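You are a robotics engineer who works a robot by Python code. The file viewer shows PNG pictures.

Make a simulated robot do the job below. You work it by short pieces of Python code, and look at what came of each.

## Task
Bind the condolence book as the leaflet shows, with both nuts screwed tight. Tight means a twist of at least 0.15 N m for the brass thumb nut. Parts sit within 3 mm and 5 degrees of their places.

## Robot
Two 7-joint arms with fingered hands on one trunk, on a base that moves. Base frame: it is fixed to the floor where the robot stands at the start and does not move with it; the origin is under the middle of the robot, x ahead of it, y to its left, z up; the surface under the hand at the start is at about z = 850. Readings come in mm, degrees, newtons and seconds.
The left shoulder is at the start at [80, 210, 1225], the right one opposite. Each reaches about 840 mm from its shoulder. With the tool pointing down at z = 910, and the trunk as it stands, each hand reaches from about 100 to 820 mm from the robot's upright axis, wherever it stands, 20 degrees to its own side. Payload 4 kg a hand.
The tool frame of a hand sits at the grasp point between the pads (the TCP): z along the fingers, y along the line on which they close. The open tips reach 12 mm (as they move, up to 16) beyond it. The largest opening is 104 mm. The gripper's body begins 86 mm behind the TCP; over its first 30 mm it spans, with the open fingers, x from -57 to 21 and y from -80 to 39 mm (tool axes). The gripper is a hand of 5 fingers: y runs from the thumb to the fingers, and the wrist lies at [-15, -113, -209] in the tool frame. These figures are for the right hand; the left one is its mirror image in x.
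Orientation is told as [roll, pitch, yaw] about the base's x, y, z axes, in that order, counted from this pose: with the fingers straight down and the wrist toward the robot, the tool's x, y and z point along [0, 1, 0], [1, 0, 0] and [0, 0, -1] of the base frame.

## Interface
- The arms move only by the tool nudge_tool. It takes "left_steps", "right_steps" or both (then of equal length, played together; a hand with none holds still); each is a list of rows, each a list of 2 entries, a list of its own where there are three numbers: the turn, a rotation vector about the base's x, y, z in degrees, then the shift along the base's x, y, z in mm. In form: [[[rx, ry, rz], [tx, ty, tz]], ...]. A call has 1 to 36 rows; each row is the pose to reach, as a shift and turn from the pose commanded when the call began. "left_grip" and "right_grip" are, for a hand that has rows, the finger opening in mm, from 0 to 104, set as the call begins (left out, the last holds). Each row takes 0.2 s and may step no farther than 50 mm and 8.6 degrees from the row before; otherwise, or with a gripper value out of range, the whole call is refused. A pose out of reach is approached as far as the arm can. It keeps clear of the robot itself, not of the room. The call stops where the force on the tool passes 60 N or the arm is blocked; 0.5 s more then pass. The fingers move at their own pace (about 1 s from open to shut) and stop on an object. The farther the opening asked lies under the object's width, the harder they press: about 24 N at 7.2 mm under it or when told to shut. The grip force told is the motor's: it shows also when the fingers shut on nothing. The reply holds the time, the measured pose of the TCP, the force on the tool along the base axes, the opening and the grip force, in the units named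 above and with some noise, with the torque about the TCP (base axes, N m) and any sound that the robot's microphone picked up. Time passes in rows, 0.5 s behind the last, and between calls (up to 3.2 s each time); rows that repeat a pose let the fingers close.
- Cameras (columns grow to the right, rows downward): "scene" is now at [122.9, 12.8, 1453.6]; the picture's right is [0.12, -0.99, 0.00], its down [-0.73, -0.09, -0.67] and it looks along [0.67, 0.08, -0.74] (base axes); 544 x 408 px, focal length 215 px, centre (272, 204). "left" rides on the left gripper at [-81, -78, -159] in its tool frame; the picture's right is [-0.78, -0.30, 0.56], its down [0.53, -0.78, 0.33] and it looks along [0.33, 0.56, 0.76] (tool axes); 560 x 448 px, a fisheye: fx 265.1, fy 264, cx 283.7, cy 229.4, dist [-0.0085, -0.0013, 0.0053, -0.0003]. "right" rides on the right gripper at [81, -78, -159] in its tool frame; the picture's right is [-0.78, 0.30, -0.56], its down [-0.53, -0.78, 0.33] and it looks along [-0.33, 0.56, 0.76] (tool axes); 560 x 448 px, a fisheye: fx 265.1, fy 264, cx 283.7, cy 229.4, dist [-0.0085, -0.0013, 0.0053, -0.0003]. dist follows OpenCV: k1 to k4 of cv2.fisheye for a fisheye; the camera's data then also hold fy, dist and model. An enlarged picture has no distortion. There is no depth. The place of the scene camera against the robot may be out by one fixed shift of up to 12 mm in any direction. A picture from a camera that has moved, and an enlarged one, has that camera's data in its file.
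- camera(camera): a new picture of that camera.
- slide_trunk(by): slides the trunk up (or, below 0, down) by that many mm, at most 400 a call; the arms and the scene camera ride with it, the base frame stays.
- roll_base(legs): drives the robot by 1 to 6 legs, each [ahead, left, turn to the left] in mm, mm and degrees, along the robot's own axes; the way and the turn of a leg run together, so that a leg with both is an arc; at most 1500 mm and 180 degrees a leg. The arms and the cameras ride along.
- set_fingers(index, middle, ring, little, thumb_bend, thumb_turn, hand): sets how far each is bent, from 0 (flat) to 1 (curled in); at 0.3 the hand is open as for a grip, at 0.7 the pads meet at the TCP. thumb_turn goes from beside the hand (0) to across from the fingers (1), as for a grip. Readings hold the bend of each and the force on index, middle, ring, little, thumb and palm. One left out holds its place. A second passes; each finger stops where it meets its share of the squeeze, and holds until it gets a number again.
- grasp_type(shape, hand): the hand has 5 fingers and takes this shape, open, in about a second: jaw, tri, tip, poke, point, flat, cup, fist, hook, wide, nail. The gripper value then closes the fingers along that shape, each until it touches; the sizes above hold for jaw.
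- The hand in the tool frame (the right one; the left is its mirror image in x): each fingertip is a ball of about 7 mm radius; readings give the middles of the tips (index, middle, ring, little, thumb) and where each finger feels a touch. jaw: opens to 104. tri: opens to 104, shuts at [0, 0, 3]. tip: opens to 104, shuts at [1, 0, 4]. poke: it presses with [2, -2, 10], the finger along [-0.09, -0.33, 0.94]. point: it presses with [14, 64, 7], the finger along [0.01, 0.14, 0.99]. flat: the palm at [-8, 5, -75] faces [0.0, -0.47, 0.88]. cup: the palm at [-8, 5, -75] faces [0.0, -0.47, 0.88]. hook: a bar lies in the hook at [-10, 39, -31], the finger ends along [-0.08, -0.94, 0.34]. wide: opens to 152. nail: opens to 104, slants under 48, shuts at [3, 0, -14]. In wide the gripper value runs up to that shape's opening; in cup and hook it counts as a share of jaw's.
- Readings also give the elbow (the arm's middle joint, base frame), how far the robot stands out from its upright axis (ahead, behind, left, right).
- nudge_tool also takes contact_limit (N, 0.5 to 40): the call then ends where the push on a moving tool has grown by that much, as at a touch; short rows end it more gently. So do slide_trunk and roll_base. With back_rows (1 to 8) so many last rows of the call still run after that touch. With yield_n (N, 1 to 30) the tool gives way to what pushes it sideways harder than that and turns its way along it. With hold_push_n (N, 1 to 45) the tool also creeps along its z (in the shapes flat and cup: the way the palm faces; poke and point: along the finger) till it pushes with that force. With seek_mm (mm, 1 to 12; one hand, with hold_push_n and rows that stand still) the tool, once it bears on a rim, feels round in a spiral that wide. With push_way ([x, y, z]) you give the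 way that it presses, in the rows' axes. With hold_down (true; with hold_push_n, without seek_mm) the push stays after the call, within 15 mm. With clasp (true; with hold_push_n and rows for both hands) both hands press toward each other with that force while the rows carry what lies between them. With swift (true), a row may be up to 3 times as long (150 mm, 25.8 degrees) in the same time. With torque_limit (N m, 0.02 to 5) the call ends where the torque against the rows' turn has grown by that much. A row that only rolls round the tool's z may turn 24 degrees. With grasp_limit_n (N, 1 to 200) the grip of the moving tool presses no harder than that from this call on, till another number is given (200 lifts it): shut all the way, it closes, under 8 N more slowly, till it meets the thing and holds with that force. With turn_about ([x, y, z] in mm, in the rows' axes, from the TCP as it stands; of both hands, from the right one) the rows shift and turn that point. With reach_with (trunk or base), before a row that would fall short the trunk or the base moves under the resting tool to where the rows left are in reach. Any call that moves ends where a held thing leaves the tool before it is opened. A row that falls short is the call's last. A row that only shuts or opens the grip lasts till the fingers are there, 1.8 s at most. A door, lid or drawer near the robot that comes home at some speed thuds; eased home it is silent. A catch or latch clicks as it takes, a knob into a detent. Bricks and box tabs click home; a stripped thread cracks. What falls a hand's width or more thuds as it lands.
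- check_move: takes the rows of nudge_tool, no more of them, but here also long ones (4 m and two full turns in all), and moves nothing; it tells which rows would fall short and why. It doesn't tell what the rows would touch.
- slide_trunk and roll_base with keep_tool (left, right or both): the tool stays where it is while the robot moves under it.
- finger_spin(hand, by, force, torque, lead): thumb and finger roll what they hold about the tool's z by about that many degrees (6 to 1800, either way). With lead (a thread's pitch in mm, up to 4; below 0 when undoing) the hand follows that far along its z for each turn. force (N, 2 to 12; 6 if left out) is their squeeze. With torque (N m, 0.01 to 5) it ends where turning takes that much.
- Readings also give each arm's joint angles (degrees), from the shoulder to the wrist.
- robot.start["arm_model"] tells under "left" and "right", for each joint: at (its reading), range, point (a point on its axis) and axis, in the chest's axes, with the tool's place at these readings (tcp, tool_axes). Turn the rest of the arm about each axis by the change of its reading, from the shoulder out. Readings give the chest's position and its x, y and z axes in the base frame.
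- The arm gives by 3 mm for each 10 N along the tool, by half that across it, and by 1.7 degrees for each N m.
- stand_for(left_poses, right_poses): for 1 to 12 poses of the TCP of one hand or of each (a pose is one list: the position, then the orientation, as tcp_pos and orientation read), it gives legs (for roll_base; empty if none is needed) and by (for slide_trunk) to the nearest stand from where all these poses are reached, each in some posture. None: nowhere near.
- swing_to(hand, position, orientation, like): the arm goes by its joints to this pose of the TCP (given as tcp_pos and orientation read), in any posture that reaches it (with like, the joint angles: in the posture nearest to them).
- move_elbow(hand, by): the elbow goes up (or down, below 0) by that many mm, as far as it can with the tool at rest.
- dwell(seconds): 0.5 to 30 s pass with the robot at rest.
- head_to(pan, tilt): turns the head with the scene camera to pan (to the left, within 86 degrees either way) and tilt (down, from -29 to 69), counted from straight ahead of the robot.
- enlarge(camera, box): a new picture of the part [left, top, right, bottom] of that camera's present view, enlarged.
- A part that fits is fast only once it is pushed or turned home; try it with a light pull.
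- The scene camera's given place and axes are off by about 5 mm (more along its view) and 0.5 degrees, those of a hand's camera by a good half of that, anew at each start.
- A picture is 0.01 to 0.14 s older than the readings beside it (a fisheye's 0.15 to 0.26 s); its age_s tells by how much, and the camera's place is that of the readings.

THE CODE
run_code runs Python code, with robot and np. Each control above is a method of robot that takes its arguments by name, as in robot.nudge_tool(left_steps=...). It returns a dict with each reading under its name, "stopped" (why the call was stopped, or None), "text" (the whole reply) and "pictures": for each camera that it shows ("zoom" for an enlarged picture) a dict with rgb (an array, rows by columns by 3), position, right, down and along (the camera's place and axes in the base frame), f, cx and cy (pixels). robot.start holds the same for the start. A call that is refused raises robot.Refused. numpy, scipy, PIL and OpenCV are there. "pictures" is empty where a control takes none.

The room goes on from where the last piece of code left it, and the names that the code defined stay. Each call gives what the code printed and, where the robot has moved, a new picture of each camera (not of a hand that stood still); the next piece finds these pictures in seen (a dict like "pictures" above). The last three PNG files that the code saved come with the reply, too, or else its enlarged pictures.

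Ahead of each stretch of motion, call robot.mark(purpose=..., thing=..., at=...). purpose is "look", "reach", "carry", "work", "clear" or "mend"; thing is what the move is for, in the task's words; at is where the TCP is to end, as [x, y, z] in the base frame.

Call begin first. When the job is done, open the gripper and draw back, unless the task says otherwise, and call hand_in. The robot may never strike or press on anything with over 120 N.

Request:
begin()

```text
The code runs in /workdir/runs/start0.
time: 0.0
left_tcp_pos: [445.3, 336.4, 1105.7]
left_orientation: [0.0, 0.0, 0.1]
left_contact_force: [0.6, 0.3, 0.9]
left_torque: [0.01, 0.02, -0.04]
left_width: 103.7
left_grip_force: 0.1
left_shape: jaw
left_bend: [0.3, 0.3, 0.3, 0.3, 0.3, 0.97]
left_finger forces: [0.1, 0.1, 0.0, 0.0, 0.0, 0.1]
left_fingertips: [[-5.2, 57.7, 2.3], [10.7, 58.6, 4.5], [28.2, 59.1, -0.5], [43.3, 57.5, -18.7], [-0.5, -58.8, 1.5]]
left_joint angles: [55.7, 57.5, -30.6, 112.4, 48.7, -115.4, 11.4]
left_elbow: [211.7, 417.3, 1051.5]
right_tcp_pos: [535.6, -44.0, 1157.1]
right_orientation: [-0.1, 0.1, 0.1]
right_contact_force: [0.3, -0.1, 0.1]
right_torque: [0.01, -0.03, -0.03]
right_width: 103.7
right_grip_force: 0.1
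right_shape: jaw
right_bend: [0.3, 0.3, 0.3, 0.3, 0.3, 0.97]
right_finger forces: [0.0, 0.0, 0.1, 0.0, 0.0, 0.1]
right_fingertips: [[5.4, 58.0, 3.5], [-11.5, 58.7, 4.9], [-28.2, 58.4, 0.1], [-42.9, 56.9, -19.1], [-0.2, -58.7, 2.0]]
right_joint angles: [-36.3, 67.9, 16.5, 89.9, -33.7, -115.5, -0.9]
right_elbow: [294.8, -43.6, 1095.0]
trunk travel left (down, up): [-600.0, 240.0]
robot x, y, heading: [-5.3, 5.2, -0.1]
stands out: [611.0, 270.0, 488.0, 299.0]
chest position: [2.1, 2.1, 1225.6]
chest axes: [[1.0, 0.0, -0.0026], [0.0, 1.0, -0.0014], [0.0026, 0.0014, 1.0]]
head pan, tilt: [6.9, 47.5]
at 0 s; pictures: scene, right, left
```

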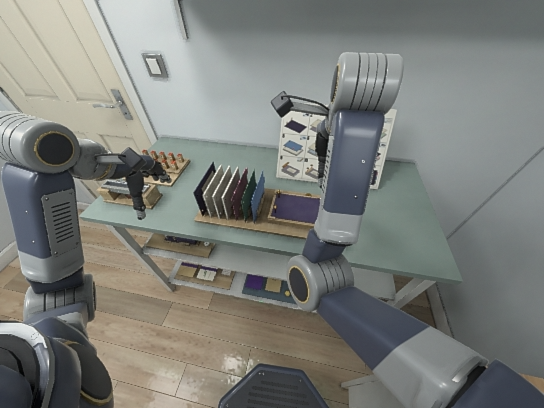

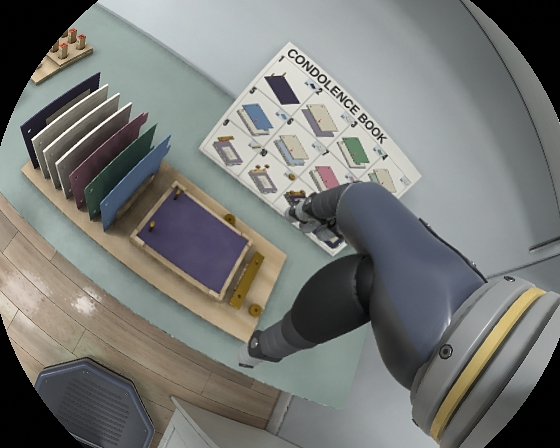

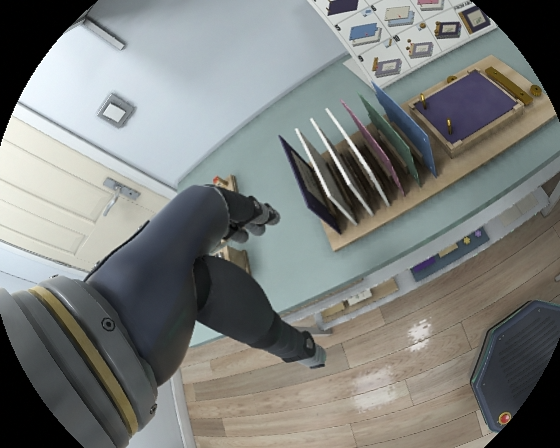

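```python
from PIL import Image
import cv2, json
def save(p,name,scale=1):
    im=Image.fromarray(p['rgb'] if isinstance(p,dict) else p)
    if scale!=1: im=im.resize((int(im.width*scale),int(im.height*scale)),Image.LANCZOS)
    im.save(name)
print(robot.start.keys())
print({k:(v if k!='rgb' else v.shape) for k,v in robot.start['pictures']['right'].items()})
print(robot.start['arm_model'])
a=robot.enlarge(camera='right',box=[195,35,430,260]); save(a['pictures']['zoom'],'a.png')
print({k:(v if k!='rgb' else v.shape) for k,v in a['pictures']['zoom'].items()})
a=robot.enlarge(camera='right',box=[110,160,300,350]); save(a['pictures']['zoom'],'b.png')
a=robot.enlarge(camera='right',box=[10,60,190,240]); save(a['pictures']['zoom'],'c.png')
```

```text
dict_keys(['stopped', 'text', 'time', 'left_tcp_pos', 'left_orientation', 'left_contact_force', 'left_torque', 'left_width', 'left_grip_force', 'left_shape', 'left_bend', 'left_finger forces', 'left_fingertips', 'left_joint angles', 'left_elbow', 'right_tcp_pos', 'right_orientation', 'right_contact_force', 'right_torque', 'right_width', 'right_grip_force', 'right_shape', 'right_bend', 'right_finger forces', 'right_fingertips', 'right_joint angles', 'right_elbow', 'trunk travel left (down, up)', 'robot x, y, heading', 'stands out', 'chest position', 'chest axes', 'head pan, tilt', 'pictures', 'arm_model'])
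{'position': array([ 456.6,   38.6, 1314.8]), 'right': array([ 0.2964, -0.775 ,  0.5581]), 'down': array([-0.7775, -0.5352, -0.3303]), 'along': array([ 0.5546, -0.3361, -0.7612]), 'f': 265.1, 'cx': 283.7, 'cy': 229.4, 'fy': 264.0, 'dist': array([-0.0085, -0.0013,  0.0053, -0.0003]), 'model': 'fisheye', 'age_s': 0.184, 'rgb': (448, 560, 3)}
{'left': {'at': [55.72, 57.51, -30.61, 112.45, 48.68, -115.42, 11.38], 'range': [[-107.0, 107.0], [-66.0, 124.0], [-147.0, 147.0], [2.0, 147.0], [-164.0, 164.0], [-115.0, 115.0], [-172.0, 172.0]], 'point': [[76.6, 208.2, 70.6], [76.8, 208.3, 0.6], [119.7, 271.1, -47.6], [206.2, 415.8, -174.5], [235.0, 384.9, -85.9], [325.9, 348.4, 93.0], [368.2, 348.4, 37.2]], 'axis': [[-0.0026, -0.0014, 1.0], [0.8263, -0.5632, 0.0014], [-0.4764, -0.6977, 0.535], [0.5582, -0.7101, -0.4291], [-0.4459, 0.1794, -0.8769], [-0.157, -0.9802, -0.1207], [-0.6045, -0.0012, 0.7966]], 'slides': [False, False, False, False, False, False, False], 'tcp': [440.1, 333.7, -115.9], 'tool_axes': [[-0.0002, 1.0, 0.0014], [1.0, 0.0002, 0.0034], [0.0034, 0.0014, -1.0]]}, 'right': {'at': [-36.34, 67.91, 16.53, 89.86, -33.71, -115.46, -0.9], 'range': [[-107.0, 107.0], [-66.0, 124.0], [-147.0, 147.0], [2.0, 147.0], [-164.0, 164.0], [-115.0, 115.0], [-172.0, 172.0]], 'point': [[76.6, -211.8, 70.0], [76.8, -211.7, 0.0], [144.1, -162.2, -33.6], [291.9, -46.5, -129.8], [321.0, -58.9, -37.0], [414.5, -62.0, 144.3], [456.9, -62.0, 88.5]], 'axis': [[0.0026, 0.0014, -1.0], [0.5926, -0.8055, 0.0005], [0.7473, 0.5496, -0.3734], [0.4826, -0.8353, -0.2635], [0.4585, -0.0153, 0.8886], [-0.0127, -0.9999, -0.0107], [0.6052, 0.0008, -0.7961]], 'slides': [False, False, False, False, False, False, False], 'tcp': [528.9, -46.8, -64.5], 'tool_axes': [[0.0003, 1.0, 0.0012], [1.0, -0.0003, 0.0042],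 [0.0042, 0.0012, -1.0]]}}
{'position': array([ 456.6,   38.6, 1314.8]), 'right': array([ 0.2964, -0.775 ,  0.5581]), 'down': array([-0.7775, -0.5352, -0.3303]), 'along': array([ 0.5546, -0.3361, -0.7612]), 'f': 454.3, 'cx': 198.3, 'cy': 491.3, 'age_s': 0.184, 'rgb': (560, 560, 3)}
at 0 s; pictures: a.png, b.png, c.png
```

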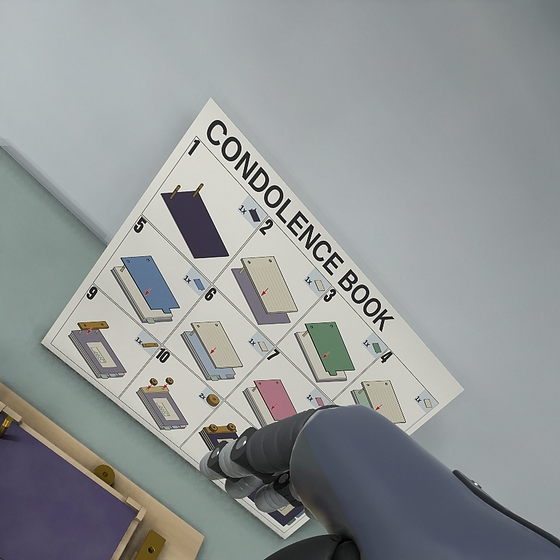

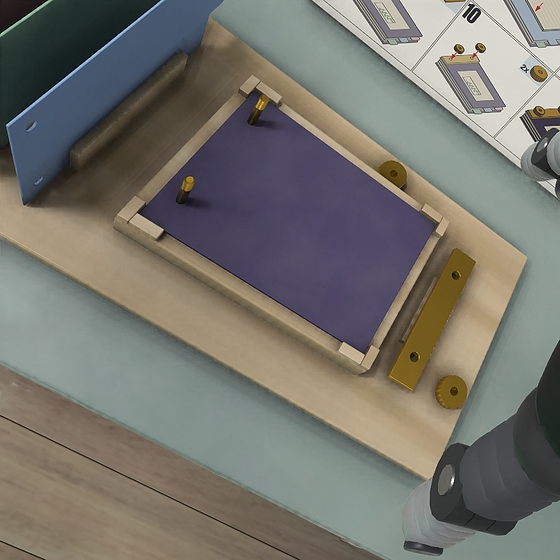

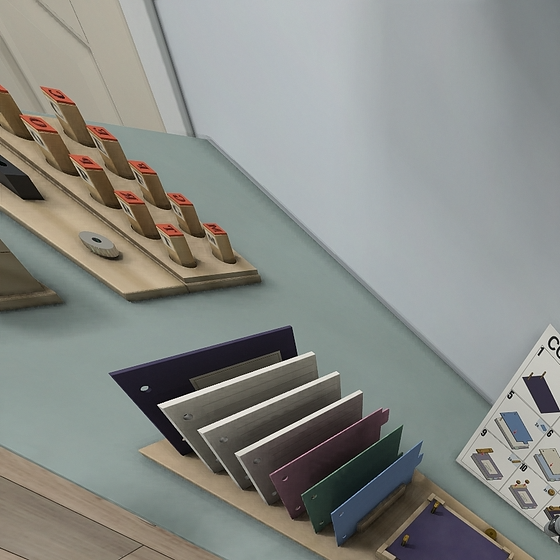

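```python
a=robot.enlarge(camera='right',box=[200,65,310,175]); save(a['pictures']['zoom'],'a.png',1.6)
a=robot.enlarge(camera='right',box=[290,95,410,215]); save(a['pictures']['zoom'],'b.png',1.6)
a=robot.enlarge(camera='left',box=[330,0,500,100]); save(a['pictures']['zoom'],'c.png',1.8)
```

```text
at 0 s; pictures: a.png, b.png, c.png
```

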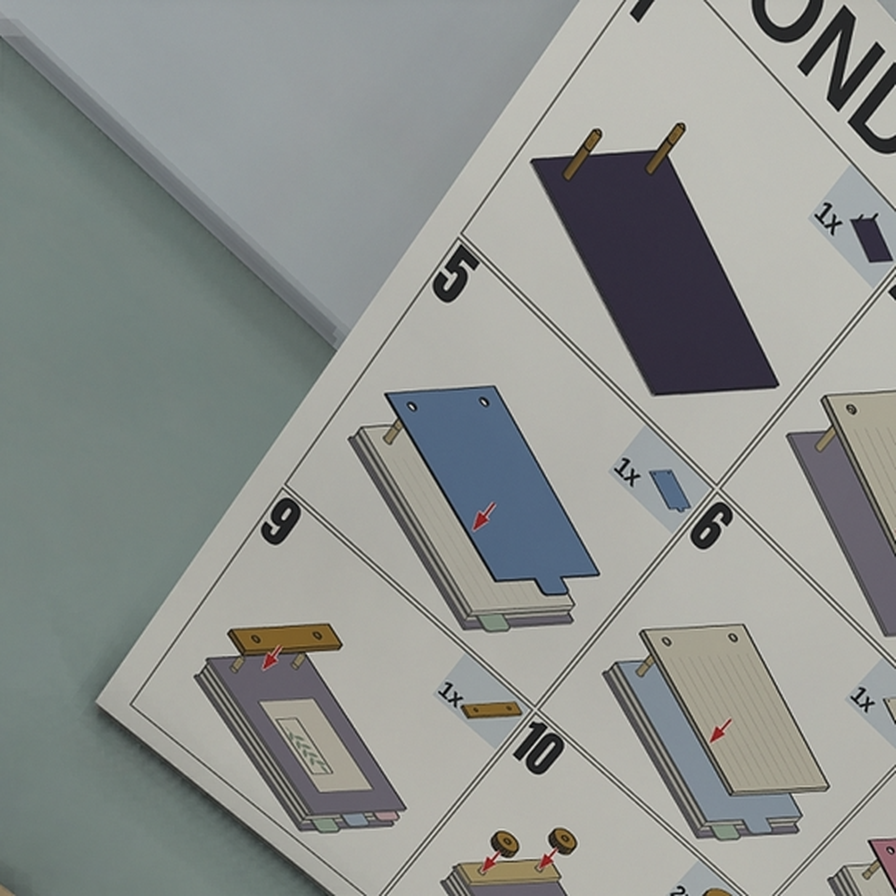

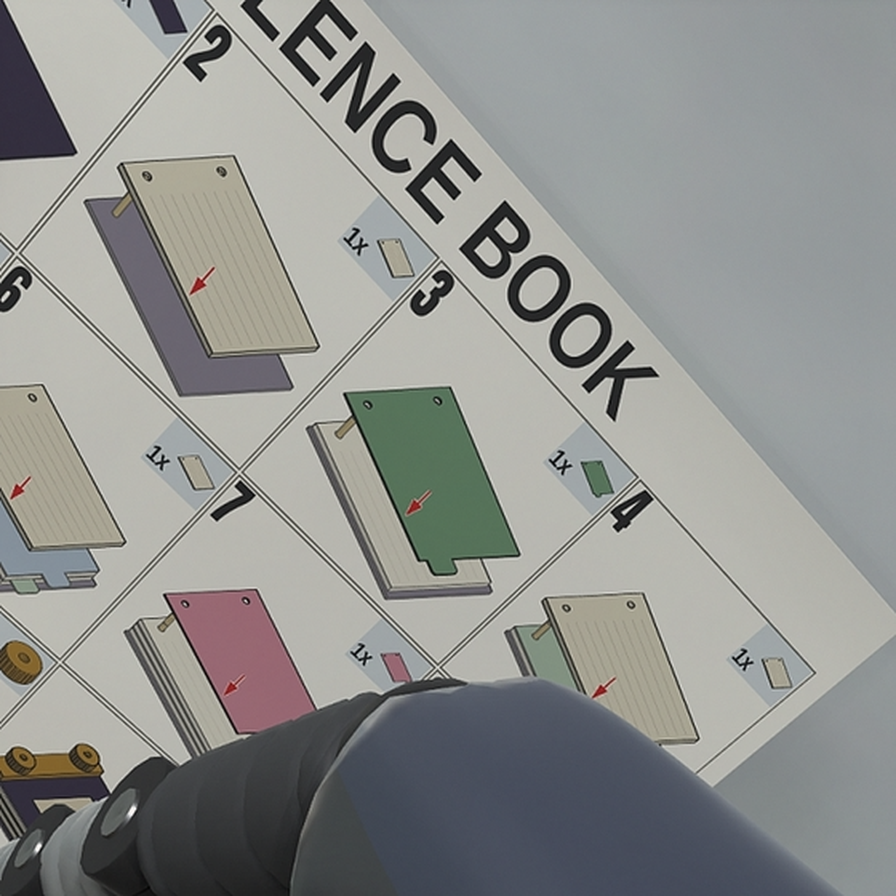

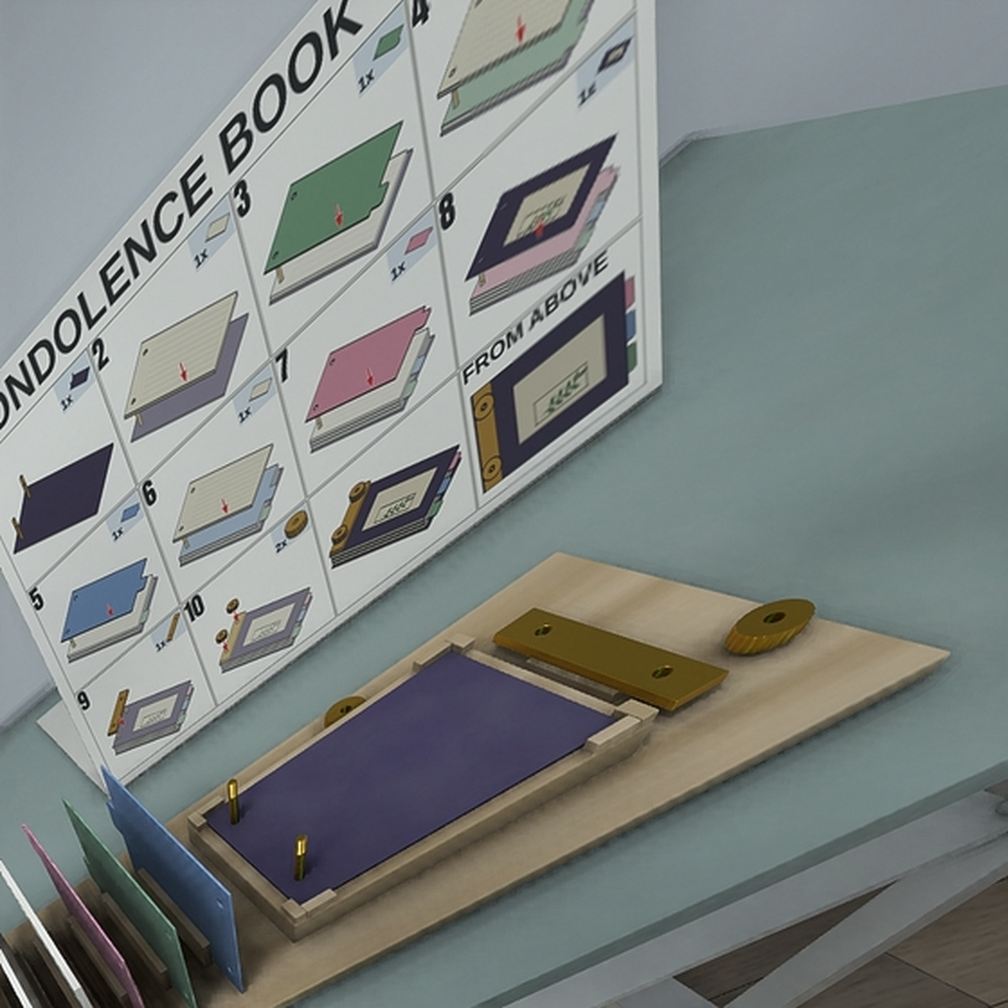

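```python
a=robot.enlarge(camera='left',box=[270,75,450,255]); save(a['pictures']['zoom'],'a.png',1.8); ZL1=a['pictures']['zoom']
a=robot.enlarge(camera='right',box=[15,65,185,240]); save(a['pictures']['zoom'],'b.png',1.8); ZR1=a['pictures']['zoom']
a=robot.enlarge(camera='scene',box=[185,150,325,260]); save(a['pictures']['zoom'],'c.png',1.8); ZS1=a['pictures']['zoom']
for z in (ZL1,ZR1,ZS1): print({k:(v if k!='rgb' else v.shape) for k,v in z.items()})
```

```text
{'position': array([ 367.3,  255.3, 1264.8]), 'right': array([-0.297 , -0.7774, -0.5545]), 'down': array([-0.7782,  0.5336, -0.3312]), 'along': array([ 0.5534,  0.3332, -0.7634]), 'f': 614.1, 'cx': 36.0, 'cy': 489.3, 'age_s': 0.216, 'rgb': (560, 560, 3)}
{'position': array([ 456.6,   38.6, 1314.8]), 'right': array([ 0.2964, -0.775 ,  0.5581]), 'down': array([-0.7775, -0.5352, -0.3303]), 'along': array([ 0.5546, -0.3361, -0.7612]), 'f': 253.5, 'cx': 543.5, 'cy': 543.5, 'age_s': 0.184, 'rgb': (560, 560, 3)}
{'position': array([ 122.9,   12.8, 1453.6]), 'right': array([ 0.1208, -0.9927,  0.001 ]), 'down': array([-0.7341, -0.09  , -0.6731]), 'along': array([ 0.6683,  0.0805, -0.7396]), 'f': 796.6, 'cx': 335.1, 'cy': 200.3, 'age_s': 0.053, 'rgb': (408, 544, 3)}
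at 0 s; pictures: a.png, b.png, c.png
```

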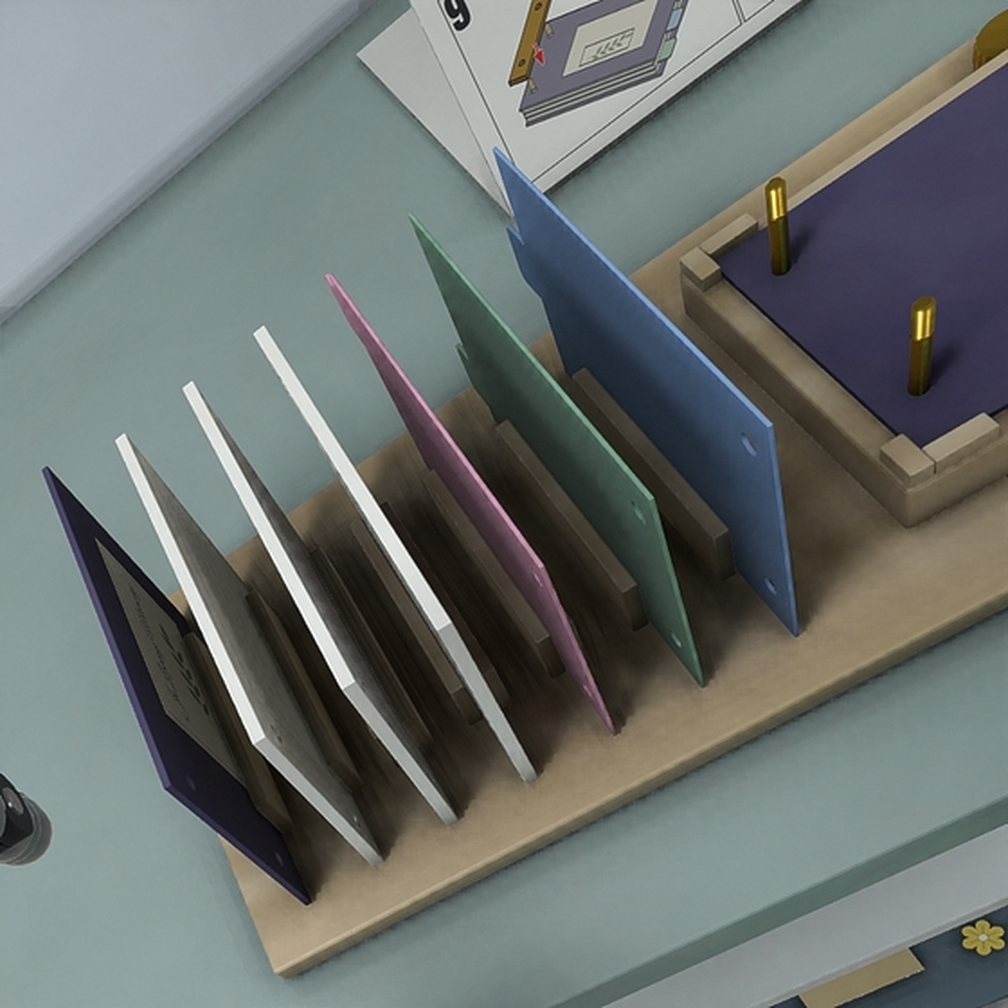

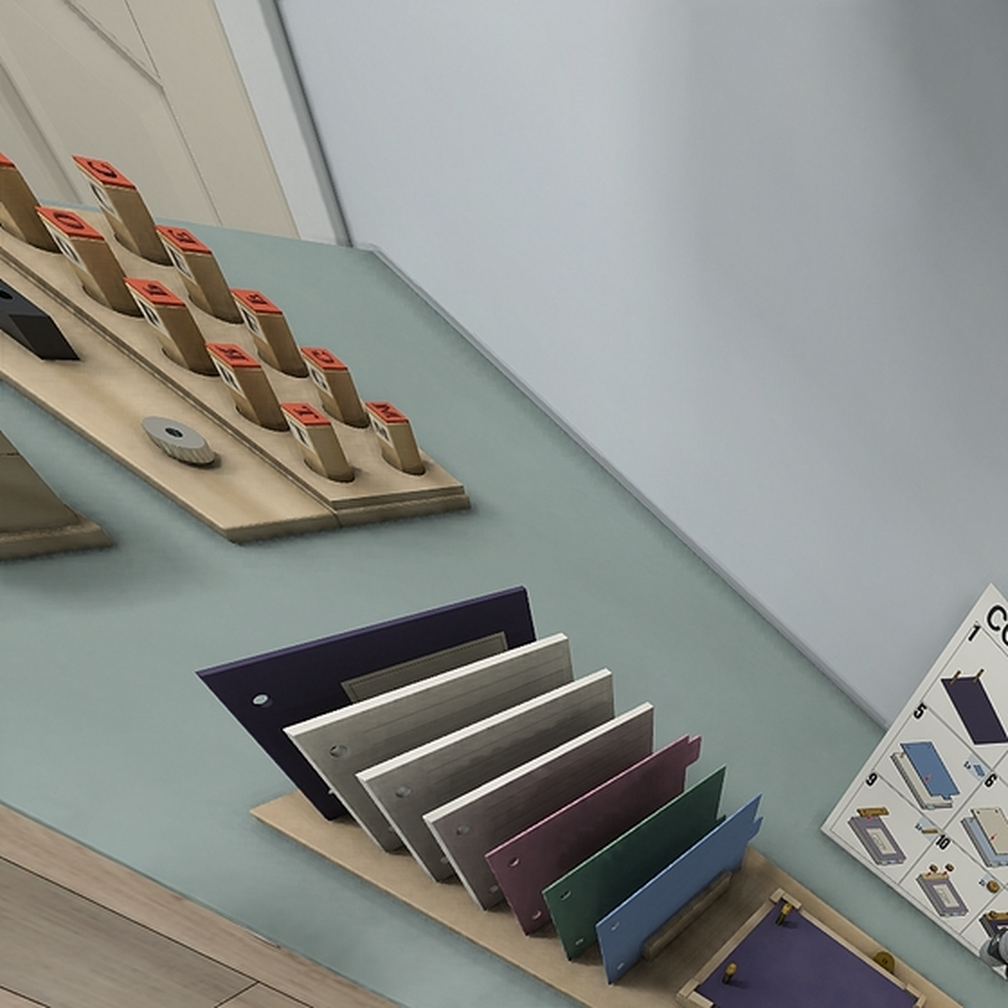

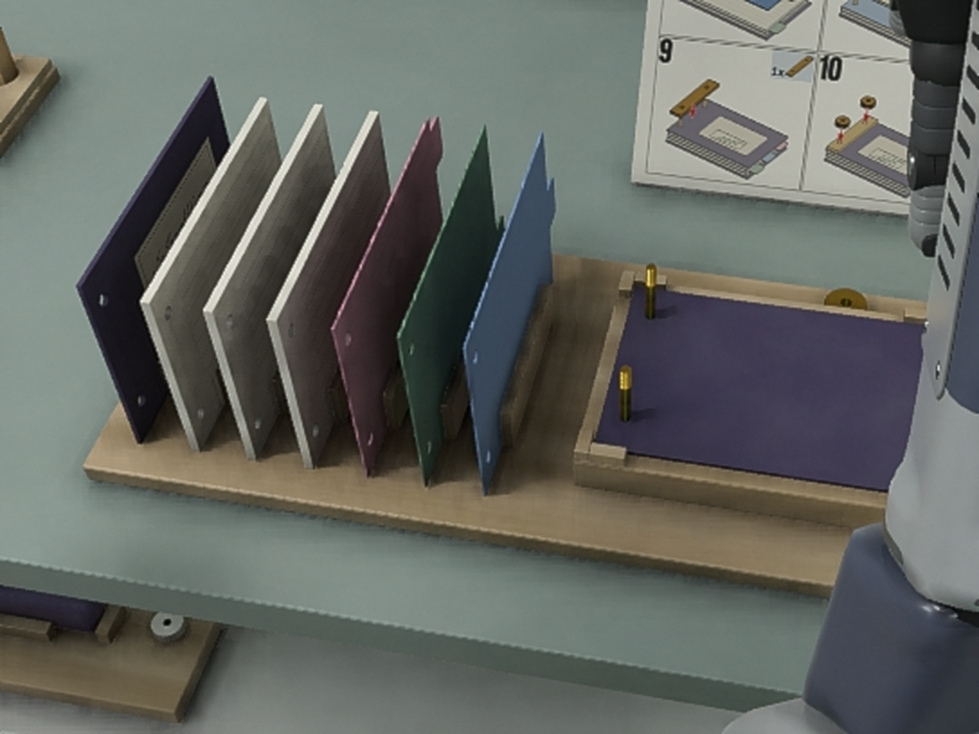

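```python
def ray(p,u,v,s=1):
    u=(u+0.5)/s-0.5; v=(v+0.5)/s-0.5
    if p.get('model')=='fisheye':
        K=np.array([[p['f'],0,p['cx']],[0,p['fy'],p['cy']],[0,0,1]])
        x,y=cv2.fisheye.undistortPoints(np.array([[[u,v]]],float),K,np.array(p['dist']))[0,0]
    else:
        x=(u-p['cx'])/p['f']; y=(v-p['cy'])/p.get('fy',p['f'])
    d=np.array(p['along'])+x*np.array(p['right'])+y*np.array(p['down'])
    return np.array(p['position'],float),d/np.linalg.norm(d)
def proj(p,X,s=1):
    X=np.atleast_2d(X)-np.array(p['position'])
    c=np.stack([X@p['right'],X@p['down'],X@p['along']],1)
    if p.get('model')=='fisheye':
        r=np.hypot(c[:,0],c[:,1]); th=np.arctan2(r,c[:,2]); k=p['dist']
        td=th*(1+k[0]*th**2+k[1]*th**4+k[2]*th**6+k[3]*th**8)
        uv=np.stack([p['f']*td*c[:,0]/r+p['cx'],p['fy']*td*c[:,1]/r+p['cy']],1)
    else:
        uv=np.stack([p['f']*c[:,0]/c[:,2]+p['cx'],p.get('fy',p['f'])*c[:,1]/c[:,2]+p['cy']],1)
    return (uv+0.5)*s-0.5
def tri(*rays):
    A=np.zeros((3,3));b=np.zeros(3)
    for o,d in rays:
        M=np.eye(3)-np.outer(d,d);A+=M;b+=M@o
    X=np.linalg.solve(A,b)
    return X,[round(float(np.linalg.norm(np.cross(X-o,d))),1) for o,d in rays]
def onz(r,z):
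    o,d=r; return o+d*(z-o[2])/d[2]
np.set_printoptions(precision=1,suppress=True,linewidth=160)
pts={'cover top near':((166,787),(197,672),(80,288)),
'cover top far':((46,468),(524,587),(212,76)),
'cover bot near':((309,904),(331,820),(140,442)),
'p1 top near':((257,741),(286,731),(145,300)),
'p1 top far':((121,436),(565,635),(265,99)),
'p1 bot near':((379,863),(390,852),(197,450)),
'p2 top near':((349,686),(358,776),(208,309)),
'p2 top far':((189,384),(609,671),(320,105)),
'p2 bot near':((452,823),(441,882),(254,459)),
'p3 top near':((445,629),(425,818),(272,319)),
'p3 top far':((260,329),(651,704),(375,113)),
'p3 bot near':((532,781),(487,908),(311,467)),
'pink top near':((541,562),(486,855),(333,329)),
'pink bot near':((616,735),(528,936),(370,476)),
'green top near':((652,497),(543,893),(399,337)),
'green top far':((412,214),(724,766),(485,125)),
'green bot near':((704,686),(570,961),(427,486)),
'blue top near':((771,422),(597,925),(464,346)),
'blue top far':((497,148),(760,795),(542,133)),
'blue bot near':((797,636),(611,984),(486,494)),
'post far top':((776,181),(786,904),(651,266)),
'post far bot':((781,271),(781,923),(651,318)),
'post near top':((925,300),(732,966),(626,369)),
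'post near bot':((919,390),(728,985),(626,420)),
'board corner':((281,973),(250,811),(85,466)),
}
for k,(l,r,s) in pts.items():
    X,e=tri(ray(ZL1,*l,1.8),ray(ZR1,*r,1.8),ray(ZS1,*s,1.8))
    X2,e2=tri(ray(ZL1,*l,1.8),ray(ZR1,*r,1.8))
    print(k,X,e,X2,e2)
```

```text
cover top near [582.  331.6 975.7] [3.9, 10.0, 13.8] [579.7 333.4 986.4] [2.1, 2.1]
cover top far [752.1 319.  976.5] [4.0, 9.7, 13.6] [749.8 322.4 984.1] [2.6, 2.6]
cover bot near [584.6 333.2 851.1] [2.4, 9.8, 12.1] [580.8 333.8 865.3] [2.3, 2.3]
p1 top near [581.  299.6 970.2] [3.3, 9.2, 12.3] [578.2 301.6 980.4] [1.8, 1.8]
p1 top far [745.7 288.  968.7] [4.0, 9.9, 13.7] [741.9 290.8 978.1] [2.3, 2.3]
p1 bot near [585.3 301.1 847.4] [2.1, 9.3, 11.1] [581.2 301.8 862.3] [2.0, 2.0]
p2 top near [578.7 267.2 969.9] [2.7, 9.4, 11.7] [575.5 269.4 980.9] [2.0, 2.0]
p2 top far [744.2 255.9 967.9] [3.7, 9.6, 13.0] [739.3 258.7 978. ] [2.1, 2.1]
p2 bot near [584.1 268.9 845.2] [2.2, 9.0, 10.6] [579.8 270.2 860.5] [1.6, 1.6]
p3 top near [577.  235.4 968.3] [2.4, 9.5, 11.3] [573.5 238.  979.9] [2.0, 2.0]
p3 top far [743.4 224.  966.3] [3.7, 9.7, 12.8] [737.6 226.9 977.7] [2.1, 2.1]
p3 bot near [581.7 236.1 846. ] [1.2, 9.6, 10.3] [577.2 238.1 862. ] [2.4, 2.4]
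pink top near [575.9 204.4 967.7] [3.7, 9.1, 11.0] [572.2 207.  981. ] [1.2, 1.2]
pink bot near [577.4 202.7 848.7] [2.1, 9.6, 10.7] [572.5 205.8 865.6] [1.5, 1.5]
green top near [573.4 171.8 967.2] [3.5, 8.4, 10.0] [569.5 175.4 979.7] [0.7, 0.7]
green top far [738.7 160.9 965.5] [3.8, 8.7, 11.2] [731.2 164.9 977.5] [1.1, 1.1]
green bot near [575.1 170.3 848.4] [2.7, 9.4, 10.0] [570.2 174.  866.5] [1.2, 1.2]
blue top near [571.7 139.6 967. ] [3.6, 8.3, 9.4] [567.8 143.7 980.1] [0.9, 0.9]
blue top far [737.2 128.3 964.3] [4.3, 8.2, 10.6] [729.2 132.7 977.1] [0.8, 0.8]
blue bot near [573.7 137.8 847.4] [2.4, 9.1, 9.3] [568.8 142.4 865.1] [1.4, 1.4]
post far top [692.2  63.  912.9] [4.4, 9.3, 10.0] [682.3  70.3 930.8] [1.0, 1.0]
post far bot [698.   60.8 865.7] [4.2, 8.2, 8.6] [688.7  67.2 884.2] [1.0, 1.0]
post near top [614.7  67.4 912.5] [4.4, 8.5, 9.0] [608.1  74.1 929.6] [0.5, 0.5]
post near bot [615.8  66.  868.9] [4.6, 6.9, 7.4] [609.9  71.9 885.3] [0.7, 0.7]
board corner [564.  356.5 853.3] [2.1, 10.8, 12.8] [560.7 356.7 868. ] [3.3, 3.3]
at 0 s; pictures: none, as the robot has not moved
```

```python
a=robot.enlarge(camera='scene',box=[85,135,185,225]); save(a['pictures']['zoom'],'a.png',1.8); ZS2=a['pictures']['zoom']
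a=robot.enlarge(camera='left',box=[400,50,560,170]); save(a['pictures']['zoom'],'b.png',1.8); ZL2=a['pictures']['zoom']
a=robot.enlarge(camera='right',box=[125,170,290,340]); save(a['pictures']['zoom'],'c.png',1.8); ZR2=a['pictures']['zoom']
for z in (ZS2,ZL2,ZR2): print({k:(v if k!='rgb' else v.shape) for k,v in z.items()})
```

```text
{'position': array([ 122.9,   12.8, 1453.6]), 'right': array([ 0.1, -1. ,  0. ]), 'down': array([-0.7, -0.1, -0.7]), 'along': array([ 0.7,  0.1, -0.7]), 'f': 973.6, 'cx': 893.1, 'cy': 312.8, 'age_s': 0.053, 'rgb': (408, 544, 3)}
{'position': array([ 367.3,  255.3, 1264.8]), 'right': array([-0.3, -0.8, -0.6]), 'down': array([-0.8,  0.5, -0.3]), 'along': array([ 0.6,  0.3, -0.8]), 'f': 295.0, 'cx': -72.7, 'cy': 632.4, 'age_s': 0.216, 'rgb': (560, 560, 3)}
{'position': array([ 456.6,   38.6, 1314.8]), 'right': array([ 0.3, -0.8,  0.6]), 'down': array([-0.8, -0.5, -0.3]), 'along': array([ 0.6, -0.3, -0.8]), 'f': 718.3, 'cx': 536.1, 'cy': 188.5, 'age_s': 0.184, 'rgb': (560, 560, 3)}
at 0 s; pictures: a.png, b.png, c.png
```

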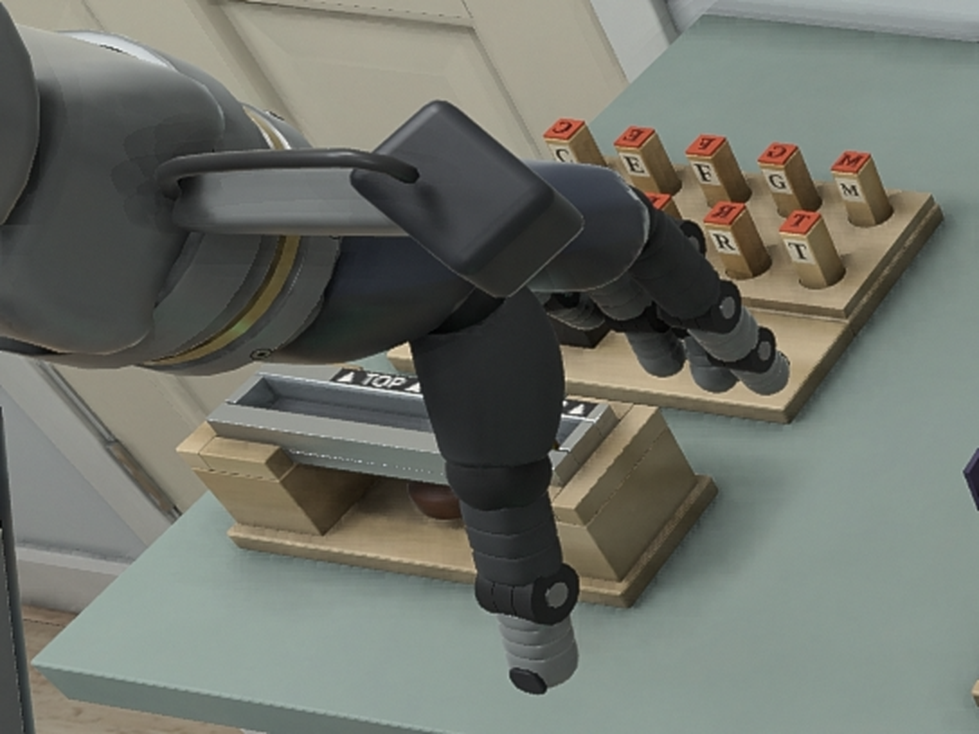

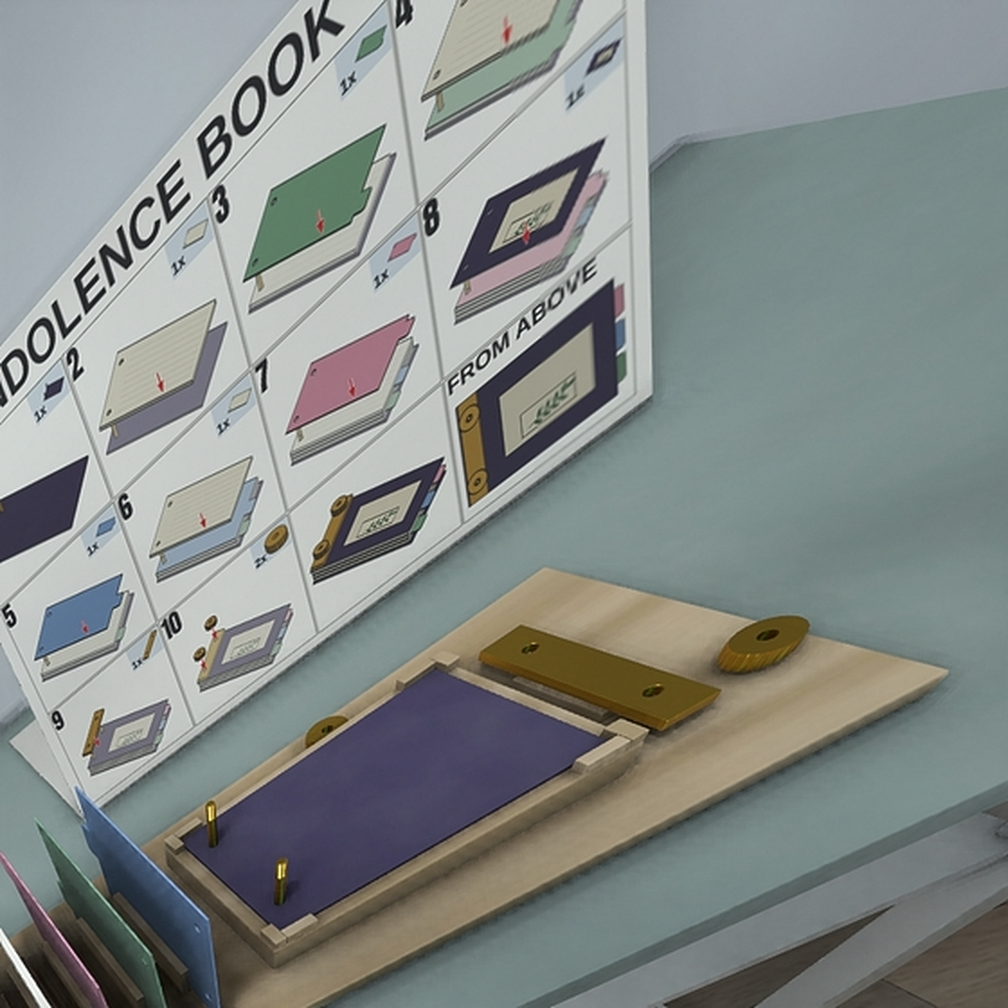

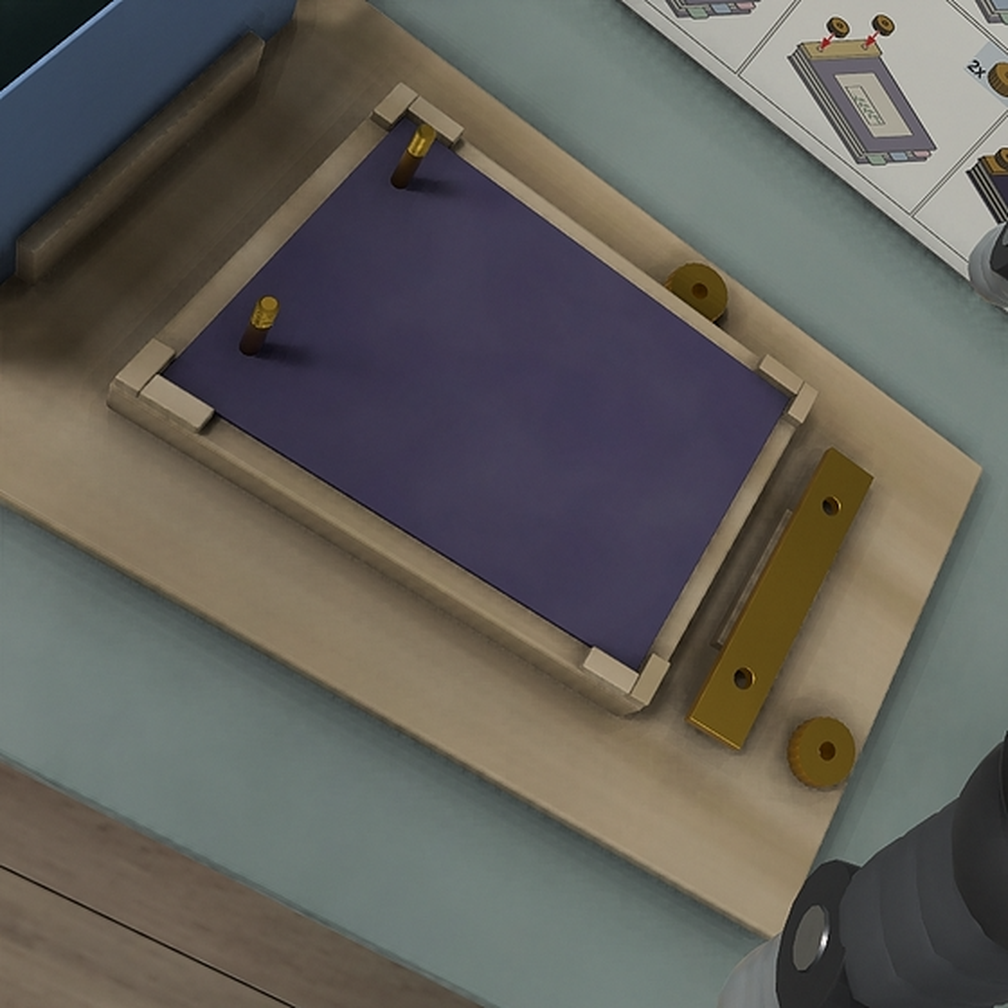

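```python
np.set_printoptions(precision=2,suppress=True,linewidth=170)
pts2={'strip hole far':((530,648),(831,505)),'strip hole near':((653,690),(743,678)),
'strip c far right':((521,625),(873,477)),'strip c far left':((480,655),(831,448)),'strip c near right':((720,691),(740,741)),'strip c near left':((661,722),(689,717)),
'nutR':((767,635),(827,750)),'nutB':((326,730),(700,290)),
'board far right':((547,568),(982,466)),'board near right':((948,671),(780,940)),
'post far top':((211,804),(426,131)),'post near top':((282,861),(268,302)),
'post far bot':((213,844),(400,181)),'post near bot':((279,903),(250,347)),
'cover far right':((443,669),(789,399)),'cover near right':((609,735),(644,667)),'cover far left':((183,845),(405,120)),'cover near left':((279,924),(163,372)),
'leaflet bl':((81,817),None),'leaflet br':((652,396),None)}
for k,(l,r) in pts2.items():
    if r is None: print(k,onz(ray(ZL2,*l,1.8),852)); continue
    X2,e2=tri(ray(ZL2,*l,1.8),ray(ZR2,*r,1.8)); print(k,X2,e2)
S0=robot.start['pictures']
for k,(r,s) in {'leaf tl':((290,41),(281,104)),'leaf tr':((424,180),(397,110)),'leaf bl':((199,149),(276,177))}.items():
    print(k,tri(ray(S0['right'],*r),ray(S0['scene'],*s)))
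for k,s in {'table nl':(80,218),'table nr':(461,280),'table fl':(161,137),'table fr':(416,162)}.items(): print(k,onz(ray(S0['scene'],*s),838))
from scipy.spatial.transform import Rotation as Rot
from scipy.optimize import least_squares
AM=robot.start['arm_model']
R0=np.array([[0,1,0],[1,0,0],[0,0,-1.]]).T
def o2R(o): return Rot.from_euler('xyz',o,degrees=True).as_matrix()@R0
def R2o(R): return Rot.from_matrix(R@R0.T).as_euler('xyz',degrees=True)
def fk(h,q,chest=None,full=False):
    m=AM[h]; R=np.eye(3); t=np.zeros(3); P=[]
    for i in range(7):
        a=np.array(m['axis'][i]);a/=np.linalg.norm(a); p=np.array(m['point'][i])
        P.append(R@p+t)
        Ri=Rot.from_rotvec(a*np.radians(q[i]-m['at'][i])).as_matrix()
        t=t+R@(p-Ri@p); R=R@Ri
    cp,cR=chest if chest else (np.array(robot.start['chest position']),np.array(robot.start['chest axes']).T)
    pos=cR@(R@np.array(m['tcp'])+t)+cp; Rt=cR@R@np.array(m['tool_axes']).T
    if full: return pos,Rt,np.array([cR@p+cp for p in P])
    return pos,Rt
for h in('left','right'):
    p,R,P=fk(h,AM[h]['at'],full=True); print(p,R2o(R)); print(P)
```

```text
strip hole far [ 672.73 -126.13  876.58] [0.2, 0.2]
strip hole near [ 595.67 -119.45  879.26] [0.5, 0.5]
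strip c far right [ 693.61 -138.71  875.49] [0.1, 0.1]
strip c far left [ 696.14 -118.34  872.39] [0.1, 0.1]
strip c near right [ 574.94 -128.6   877.76] [0.7, 0.7]
strip c near left [ 575.96 -107.    877.96] [1.2, 1.2]
nutR [ 587.97 -161.53  876.32] [0.6, 0.6]
nutB [724.74 -41.64 872.53] [0.2, 0.2]
board far right [ 734.95 -191.91  860.11] [0.6, 0.6]
board near right [ 526.   -175.76  863.72] [0.9, 0.9]
post far top [685.39  68.55 926.27] [1.0, 1.0]
post near top [609.17  74.04 927.82] [0.9, 0.9]
post far bot [685.99  68.62 888.57] [0.5, 0.5]
post near bot [609.64  73.99 888.23] [0.7, 0.7]
cover far right [694.47 -89.76 887.5 ] [1.9, 1.9]
cover near right [579.72 -81.4  890.81] [0.7, 0.7]
cover far left [708.65  79.06 884.06] [1.8, 1.8]
cover near left [588.3   87.97 898.23] [0.6, 0.6]
leaflet bl [844.93  97.42 852.  ]
leaflet br [ 812.25 -320.62  852.  ]
leaf tl (array([ 434.62,   37.15, 1322.82]), [0.5, 0.5])
leaf tr (array([ 958.55, -347.16, 1108.05]), [4.5, 4.5])
leaf bl (array([887.33,  94.21, 798.71]), [8.1, 8.1])
table nl [525.11 767.79 838.  ]
table nr [ 447.35 -506.97  838.  ]
table fl [1092.29  734.52  838.  ]
table fr [1027.9  -562.34  838.  ]
[ 441.9   335.64 1108.09] [ 0.   -0.05  0.01]
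[[  78.88  210.4  1295.71]
 [  78.9   210.4  1225.71]
 [ 121.68  273.13 1177.31]
 [ 207.85  417.66 1049.98]
 [ 236.88  386.88 1138.55]
 [ 328.24  350.63 1317.26]
 [ 370.4   350.55 1261.35]]
[ 530.83  -44.79 1159.79] [-0.01 -0.09 -0.02]
[[  78.88 -209.6  1295.7 ]
 [  78.9  -209.6  1225.7 ]
 [ 146.11 -160.15 1191.85]
 [ 293.66  -44.58 1095.11]
 [ 323.    -56.85 1187.85]
 [ 416.98  -59.7  1368.91]
 [ 459.23  -59.78 1313.  ]]
at 0 s; pictures: none, as the robot has not moved
```

```python
def Rax(a,d): 
    a=np.array(a,float); return Rot.from_rotvec(a/np.linalg.norm(a)*np.radians(d)).as_matrix()
X_,Y_,Z_=np.eye(3)
def Rzy(z,y):
    z=np.array(z,float);z/=np.linalg.norm(z);y=np.array(y,float);y-=z*(y@z);y/=np.linalg.norm(y);return np.stack([np.cross(y,z),y,z],1)
def chest_at(dx=0,dy=0,dz=0,yaw=0): return (np.array([2.1+dx,2.1+dy,1225.6+dz]),Rax(Z_,yaw))
# fast fk
def _rod(a,th):
    K=np.array([[0,-a[2],a[1]],[a[2],0,-a[0]],[-a[1],a[0],0]]);return np.eye(3)+np.sin(th)*K+(1-np.cos(th))*K@K
AX={h:[np.array(a)/np.linalg.norm(a) for a in AM[h]['axis']] for h in AM}
PT={h:np.array(AM[h]['point']) for h in AM}
def fkj(h,q,chest):
    m=AM[h];R=np.eye(3);t=np.zeros(3);P=[];A=[]
    for i in range(7):
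        p=PT[h][i];P.append(R@p+t);A.append(R@AX[h][i])
        Ri=_rod(AX[h][i],np.radians(q[i]-m['at'][i]));t=t+R@(p-Ri@p);R=R@Ri
    cp,cR=chest;pos=cR@(R@np.array(m['tcp'])+t)+cp;Rt=cR@R@np.array(m['tool_axes']).T
    P=np.array(P)@cR.T+cp;A=np.array(A)@cR.T
    J=np.vstack([np.cross(A,pos-P).T/300,A.T])
    return pos,Rt,P,J
def ik(h,p,R,q0,chest,it=60,w=0.03):
    rg=np.array(AM[h]['range']);mid=rg.mean(1);hw=(rg[:,1]-rg[:,0])/2;q=np.array(q0,float)
    for k in range(it):
        pos,Rt,P,J=fkj(h,q,chest)
        e=np.r_[(p-pos)/300,Rot.from_matrix(R@Rt.T).as_rotvec()]
        if np.linalg.norm(e)>0.4:e*=0.4/np.linalg.norm(e)
        Ji=J.T@np.linalg.inv(J@J.T+1e-4*np.eye(6))
        u=(q-mid)/hw; g=-(u**5)*w*6*(k<it-6)
        q=np.clip(q+np.degrees(Ji@e+(np.eye(7)-Ji@J)@g),rg[:,0],rg[:,1])
    pos,Rt,P,J=fkj(h,q,chest)
    err=np.linalg.norm(p-pos)+3*np.degrees(np.linalg.norm(Rot.from_matrix(R@Rt.T).as_rotvec()))
    return q,err,P
def iks(h,p,R,chest,n=24,seed=0):
    rg=np.array(AM[h]['range']);rs=np.random.RandomState(seed);out=[]
    for i in range(n):
        q,e,P=ik(h,np.array(p,float),R,rs.uniform(rg[:,0]*.8,rg[:,1]*.8),chest,it=70)
        if e<1.5 and all(np.abs(q-o[0]).max()>25 for o in out): out.append((q,min((q-rg[:,0]).min(),(rg[:,1]-q).min()),P[3]))
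    return sorted(out,key=lambda o:-o[1])
def show(name,h,p,R,chest):
    print(name,np.round(R2o(R)))
    for q,m,el in iks(h,p,R,chest)[:4]: print('    ',np.round(q),round(m),np.round(el))
ch=chest_at()
for yaw in(0,25,50,90):
    show(f'place yaw{yaw}','right',[597,-20,925 if yaw<60 else 1080],Rax(Z_,yaw-4)@Rzy(X_,-Z_),ch)
show('nut','right',[686,68,930],o2R([0,0,30]),ch)
for b in (0,30,90):
  for s in (-1,1):
    show(f'pick b{b} s{s}','left',[620 if b<90 else 585,236,968 if b<90 else 935],Rzy([np.sin(np.radians(b)),0,-np.cos(np.radians(b))],s*Y_),chest_at(60))
```

```text
code7:44: UserWarning: Gimbal lock detected. Setting third angle to zero since it is not possible to uniquely determine all angles.
  show(f'place yaw{yaw}','right',[597,-20,925 if yaw<60 else 1080],Rax(Z_,yaw-4)@Rzy(X_,-Z_),ch)
place yaw0 [-176.   90.    0.]
     [ -11.   25.  -34.   83.  -27.  -69. -128.] 44 [ 192. -198.  947.]
     [   9.   40.  -72.   83.  -11.  -75. -110.] 40 [ 261. -258.  991.]
     [-77.  36.  65.  83. 130.  48.  22.] 30 [ 99. -41. 977.]
     [-74.  83. 123.  83. -30.  -8. 118.] 24 [ 147.   82. 1201.]
place yaw25 [159.  90.   0.]
     [  31.   60. -102.   91.   10.  -49. -112.] 45 [ 294. -361. 1080.]
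     [-73.  66. 108.  91. -12. -46. 105.] 34 [ 140.   61. 1109.]
     [-77.  42.  86.  91.  -9. -51. 137.] 30 [ 106.   -9. 1003.]
place yaw50 [134.  90.   0.]
     [-58.  56.  95.  86.  -3. -77.  92.] 38 [ 196.   13. 1061.]
     [  1.  20. -11.  86.  35. -63. 141.] 31 [ 163. -214.  937.]
     [  36.   32.  -64.   86. -134.   50.  -21.] 30 [ 192. -313.  967.]
     [  34.   80. -119.   86.   33.  -12. -127.] 28 [ 314. -392. 1182.]
place yaw90 [94. 90.  0.]
     [ 31.  71. -65.  63. -73.  75. -62.] 40 [ 312. -368. 1120.]
     [ 28.  67. -57.  63. 100. -80. 119.] 35 [ 311. -353. 1099.]
     [ 17.  58. -29.  63.  77. -93. 119.] 22 [ 310. -290. 1051.]
     [ -27.  100.  114.   63.  116.  101. -120.] 14 [ 334.  -62. 1285.]
nut [ 0.  0. 30.]
     [ -8.  71. -53.  33.  46. -55.   6.] 31 [ 358. -185. 1116.]
     [-22.  64.   0.  33.   5. -61.  -9.] 31 [ 322. -111. 1078.]
     [-34.  69.  44.  33. -27. -59. -22.] 31 [ 300.  -46. 1104.]
     [-39.  83.  98.  33. 107.  47. 146.] 26 [ 299.   -8. 1193.]
pick b0 s-1 [  0.   0. -90.]
     [ 43.  85. -93.  54. -55.  79.  96.] 36 [ 346.  428. 1202.]
     [ 40.  73. -68.  54. 100. -91. -79.] 24 [ 344.  409. 1132.]
     [ -9.  95. 112.  54. 100. 101.  48.] 14 [ 431.  145. 1259.]
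     [ -11.   89.  100.   54.  -67. -107. -130.] 8 [ 430.  134. 1223.]
pick b0 s1 [ 0.  0. 90.]
     [ -45.   85.   93.   67.   58.   73. -106.] 39 [ 338.  -14. 1200.]
     [ -43.   72.   73.   67. -101.  -84.   69.] 31 [ 334.    3. 1128.]
     [  20.   97. -113.   67. -100.   99.  -45.] 16 [ 410.  331. 1273.]
     [  22.   93. -106.   67.   73. -103.  134.] 12 [ 410.  339. 1250.]
pick b30 s-1 [ 30.   0. -90.]
     [ 59.  61. -70.  84. -92.  69.  93.] 46 [ 255.  442. 1074.]
     [ 62.  82. -96.  84. -64.  47.  88.] 42 [ 261.  483. 1189.]
     [ 54.  52. -56.  84.  77. -79. -88.] 36 [ 261.  405. 1032.]
     [-19.  98. 114.  84. 118.  92.  11.] 23 [ 414.   99. 1277.]
pick b30 s1 [-30.   0.  90.]
     [-60.  58.  77.  93. -82. -63.  78.] 47 [ 248.  -18. 1064.]
     [ -61.   65.   84.   93.   92.   57. -103.] 46 [ 251.  -36. 1096.]
     [-60.  87. 105.  93.  65.  35. -96.] 37 [ 274.  -58. 1217.]
     [-49.  41.  51.  93. 114.  82. -97.] 33 [250.  59. 991.]
pick b90 s-1 [ 90.   0. -90.]
     [-23.  -2.  52.  92. -89.  66.   1.] 49 [113. 205. 927.]
     [ 43.  -1. -12.  92. -91.  68.   1.] 47 [118. 196. 926.]
     [-75. -34.  71.  92. -45.  36. -15.] 32 [ 77. 372. 980.]
     [  85.   62. -127.   92.   35.   33.  -73.] 20 [ 147.  481. 1095.]
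pick b90 s1 [-90.   0.  90.]
     [  4.  -6. -22.  90.  84.  55.   7.] 57 [ 90. 215. 930.]
     [ 38.  -9. -50.  90.  78.  50.   8.] 57 [ 82. 185. 932.]
     [-54.  -6.  30.  90.  90.  61.   6.] 53 [102. 246. 930.]
     [  74.   20. -116.   90.  107.   78.    9.] 31 [154. 324. 948.]
at 0 s; pictures: none, as the robot has not moved
```

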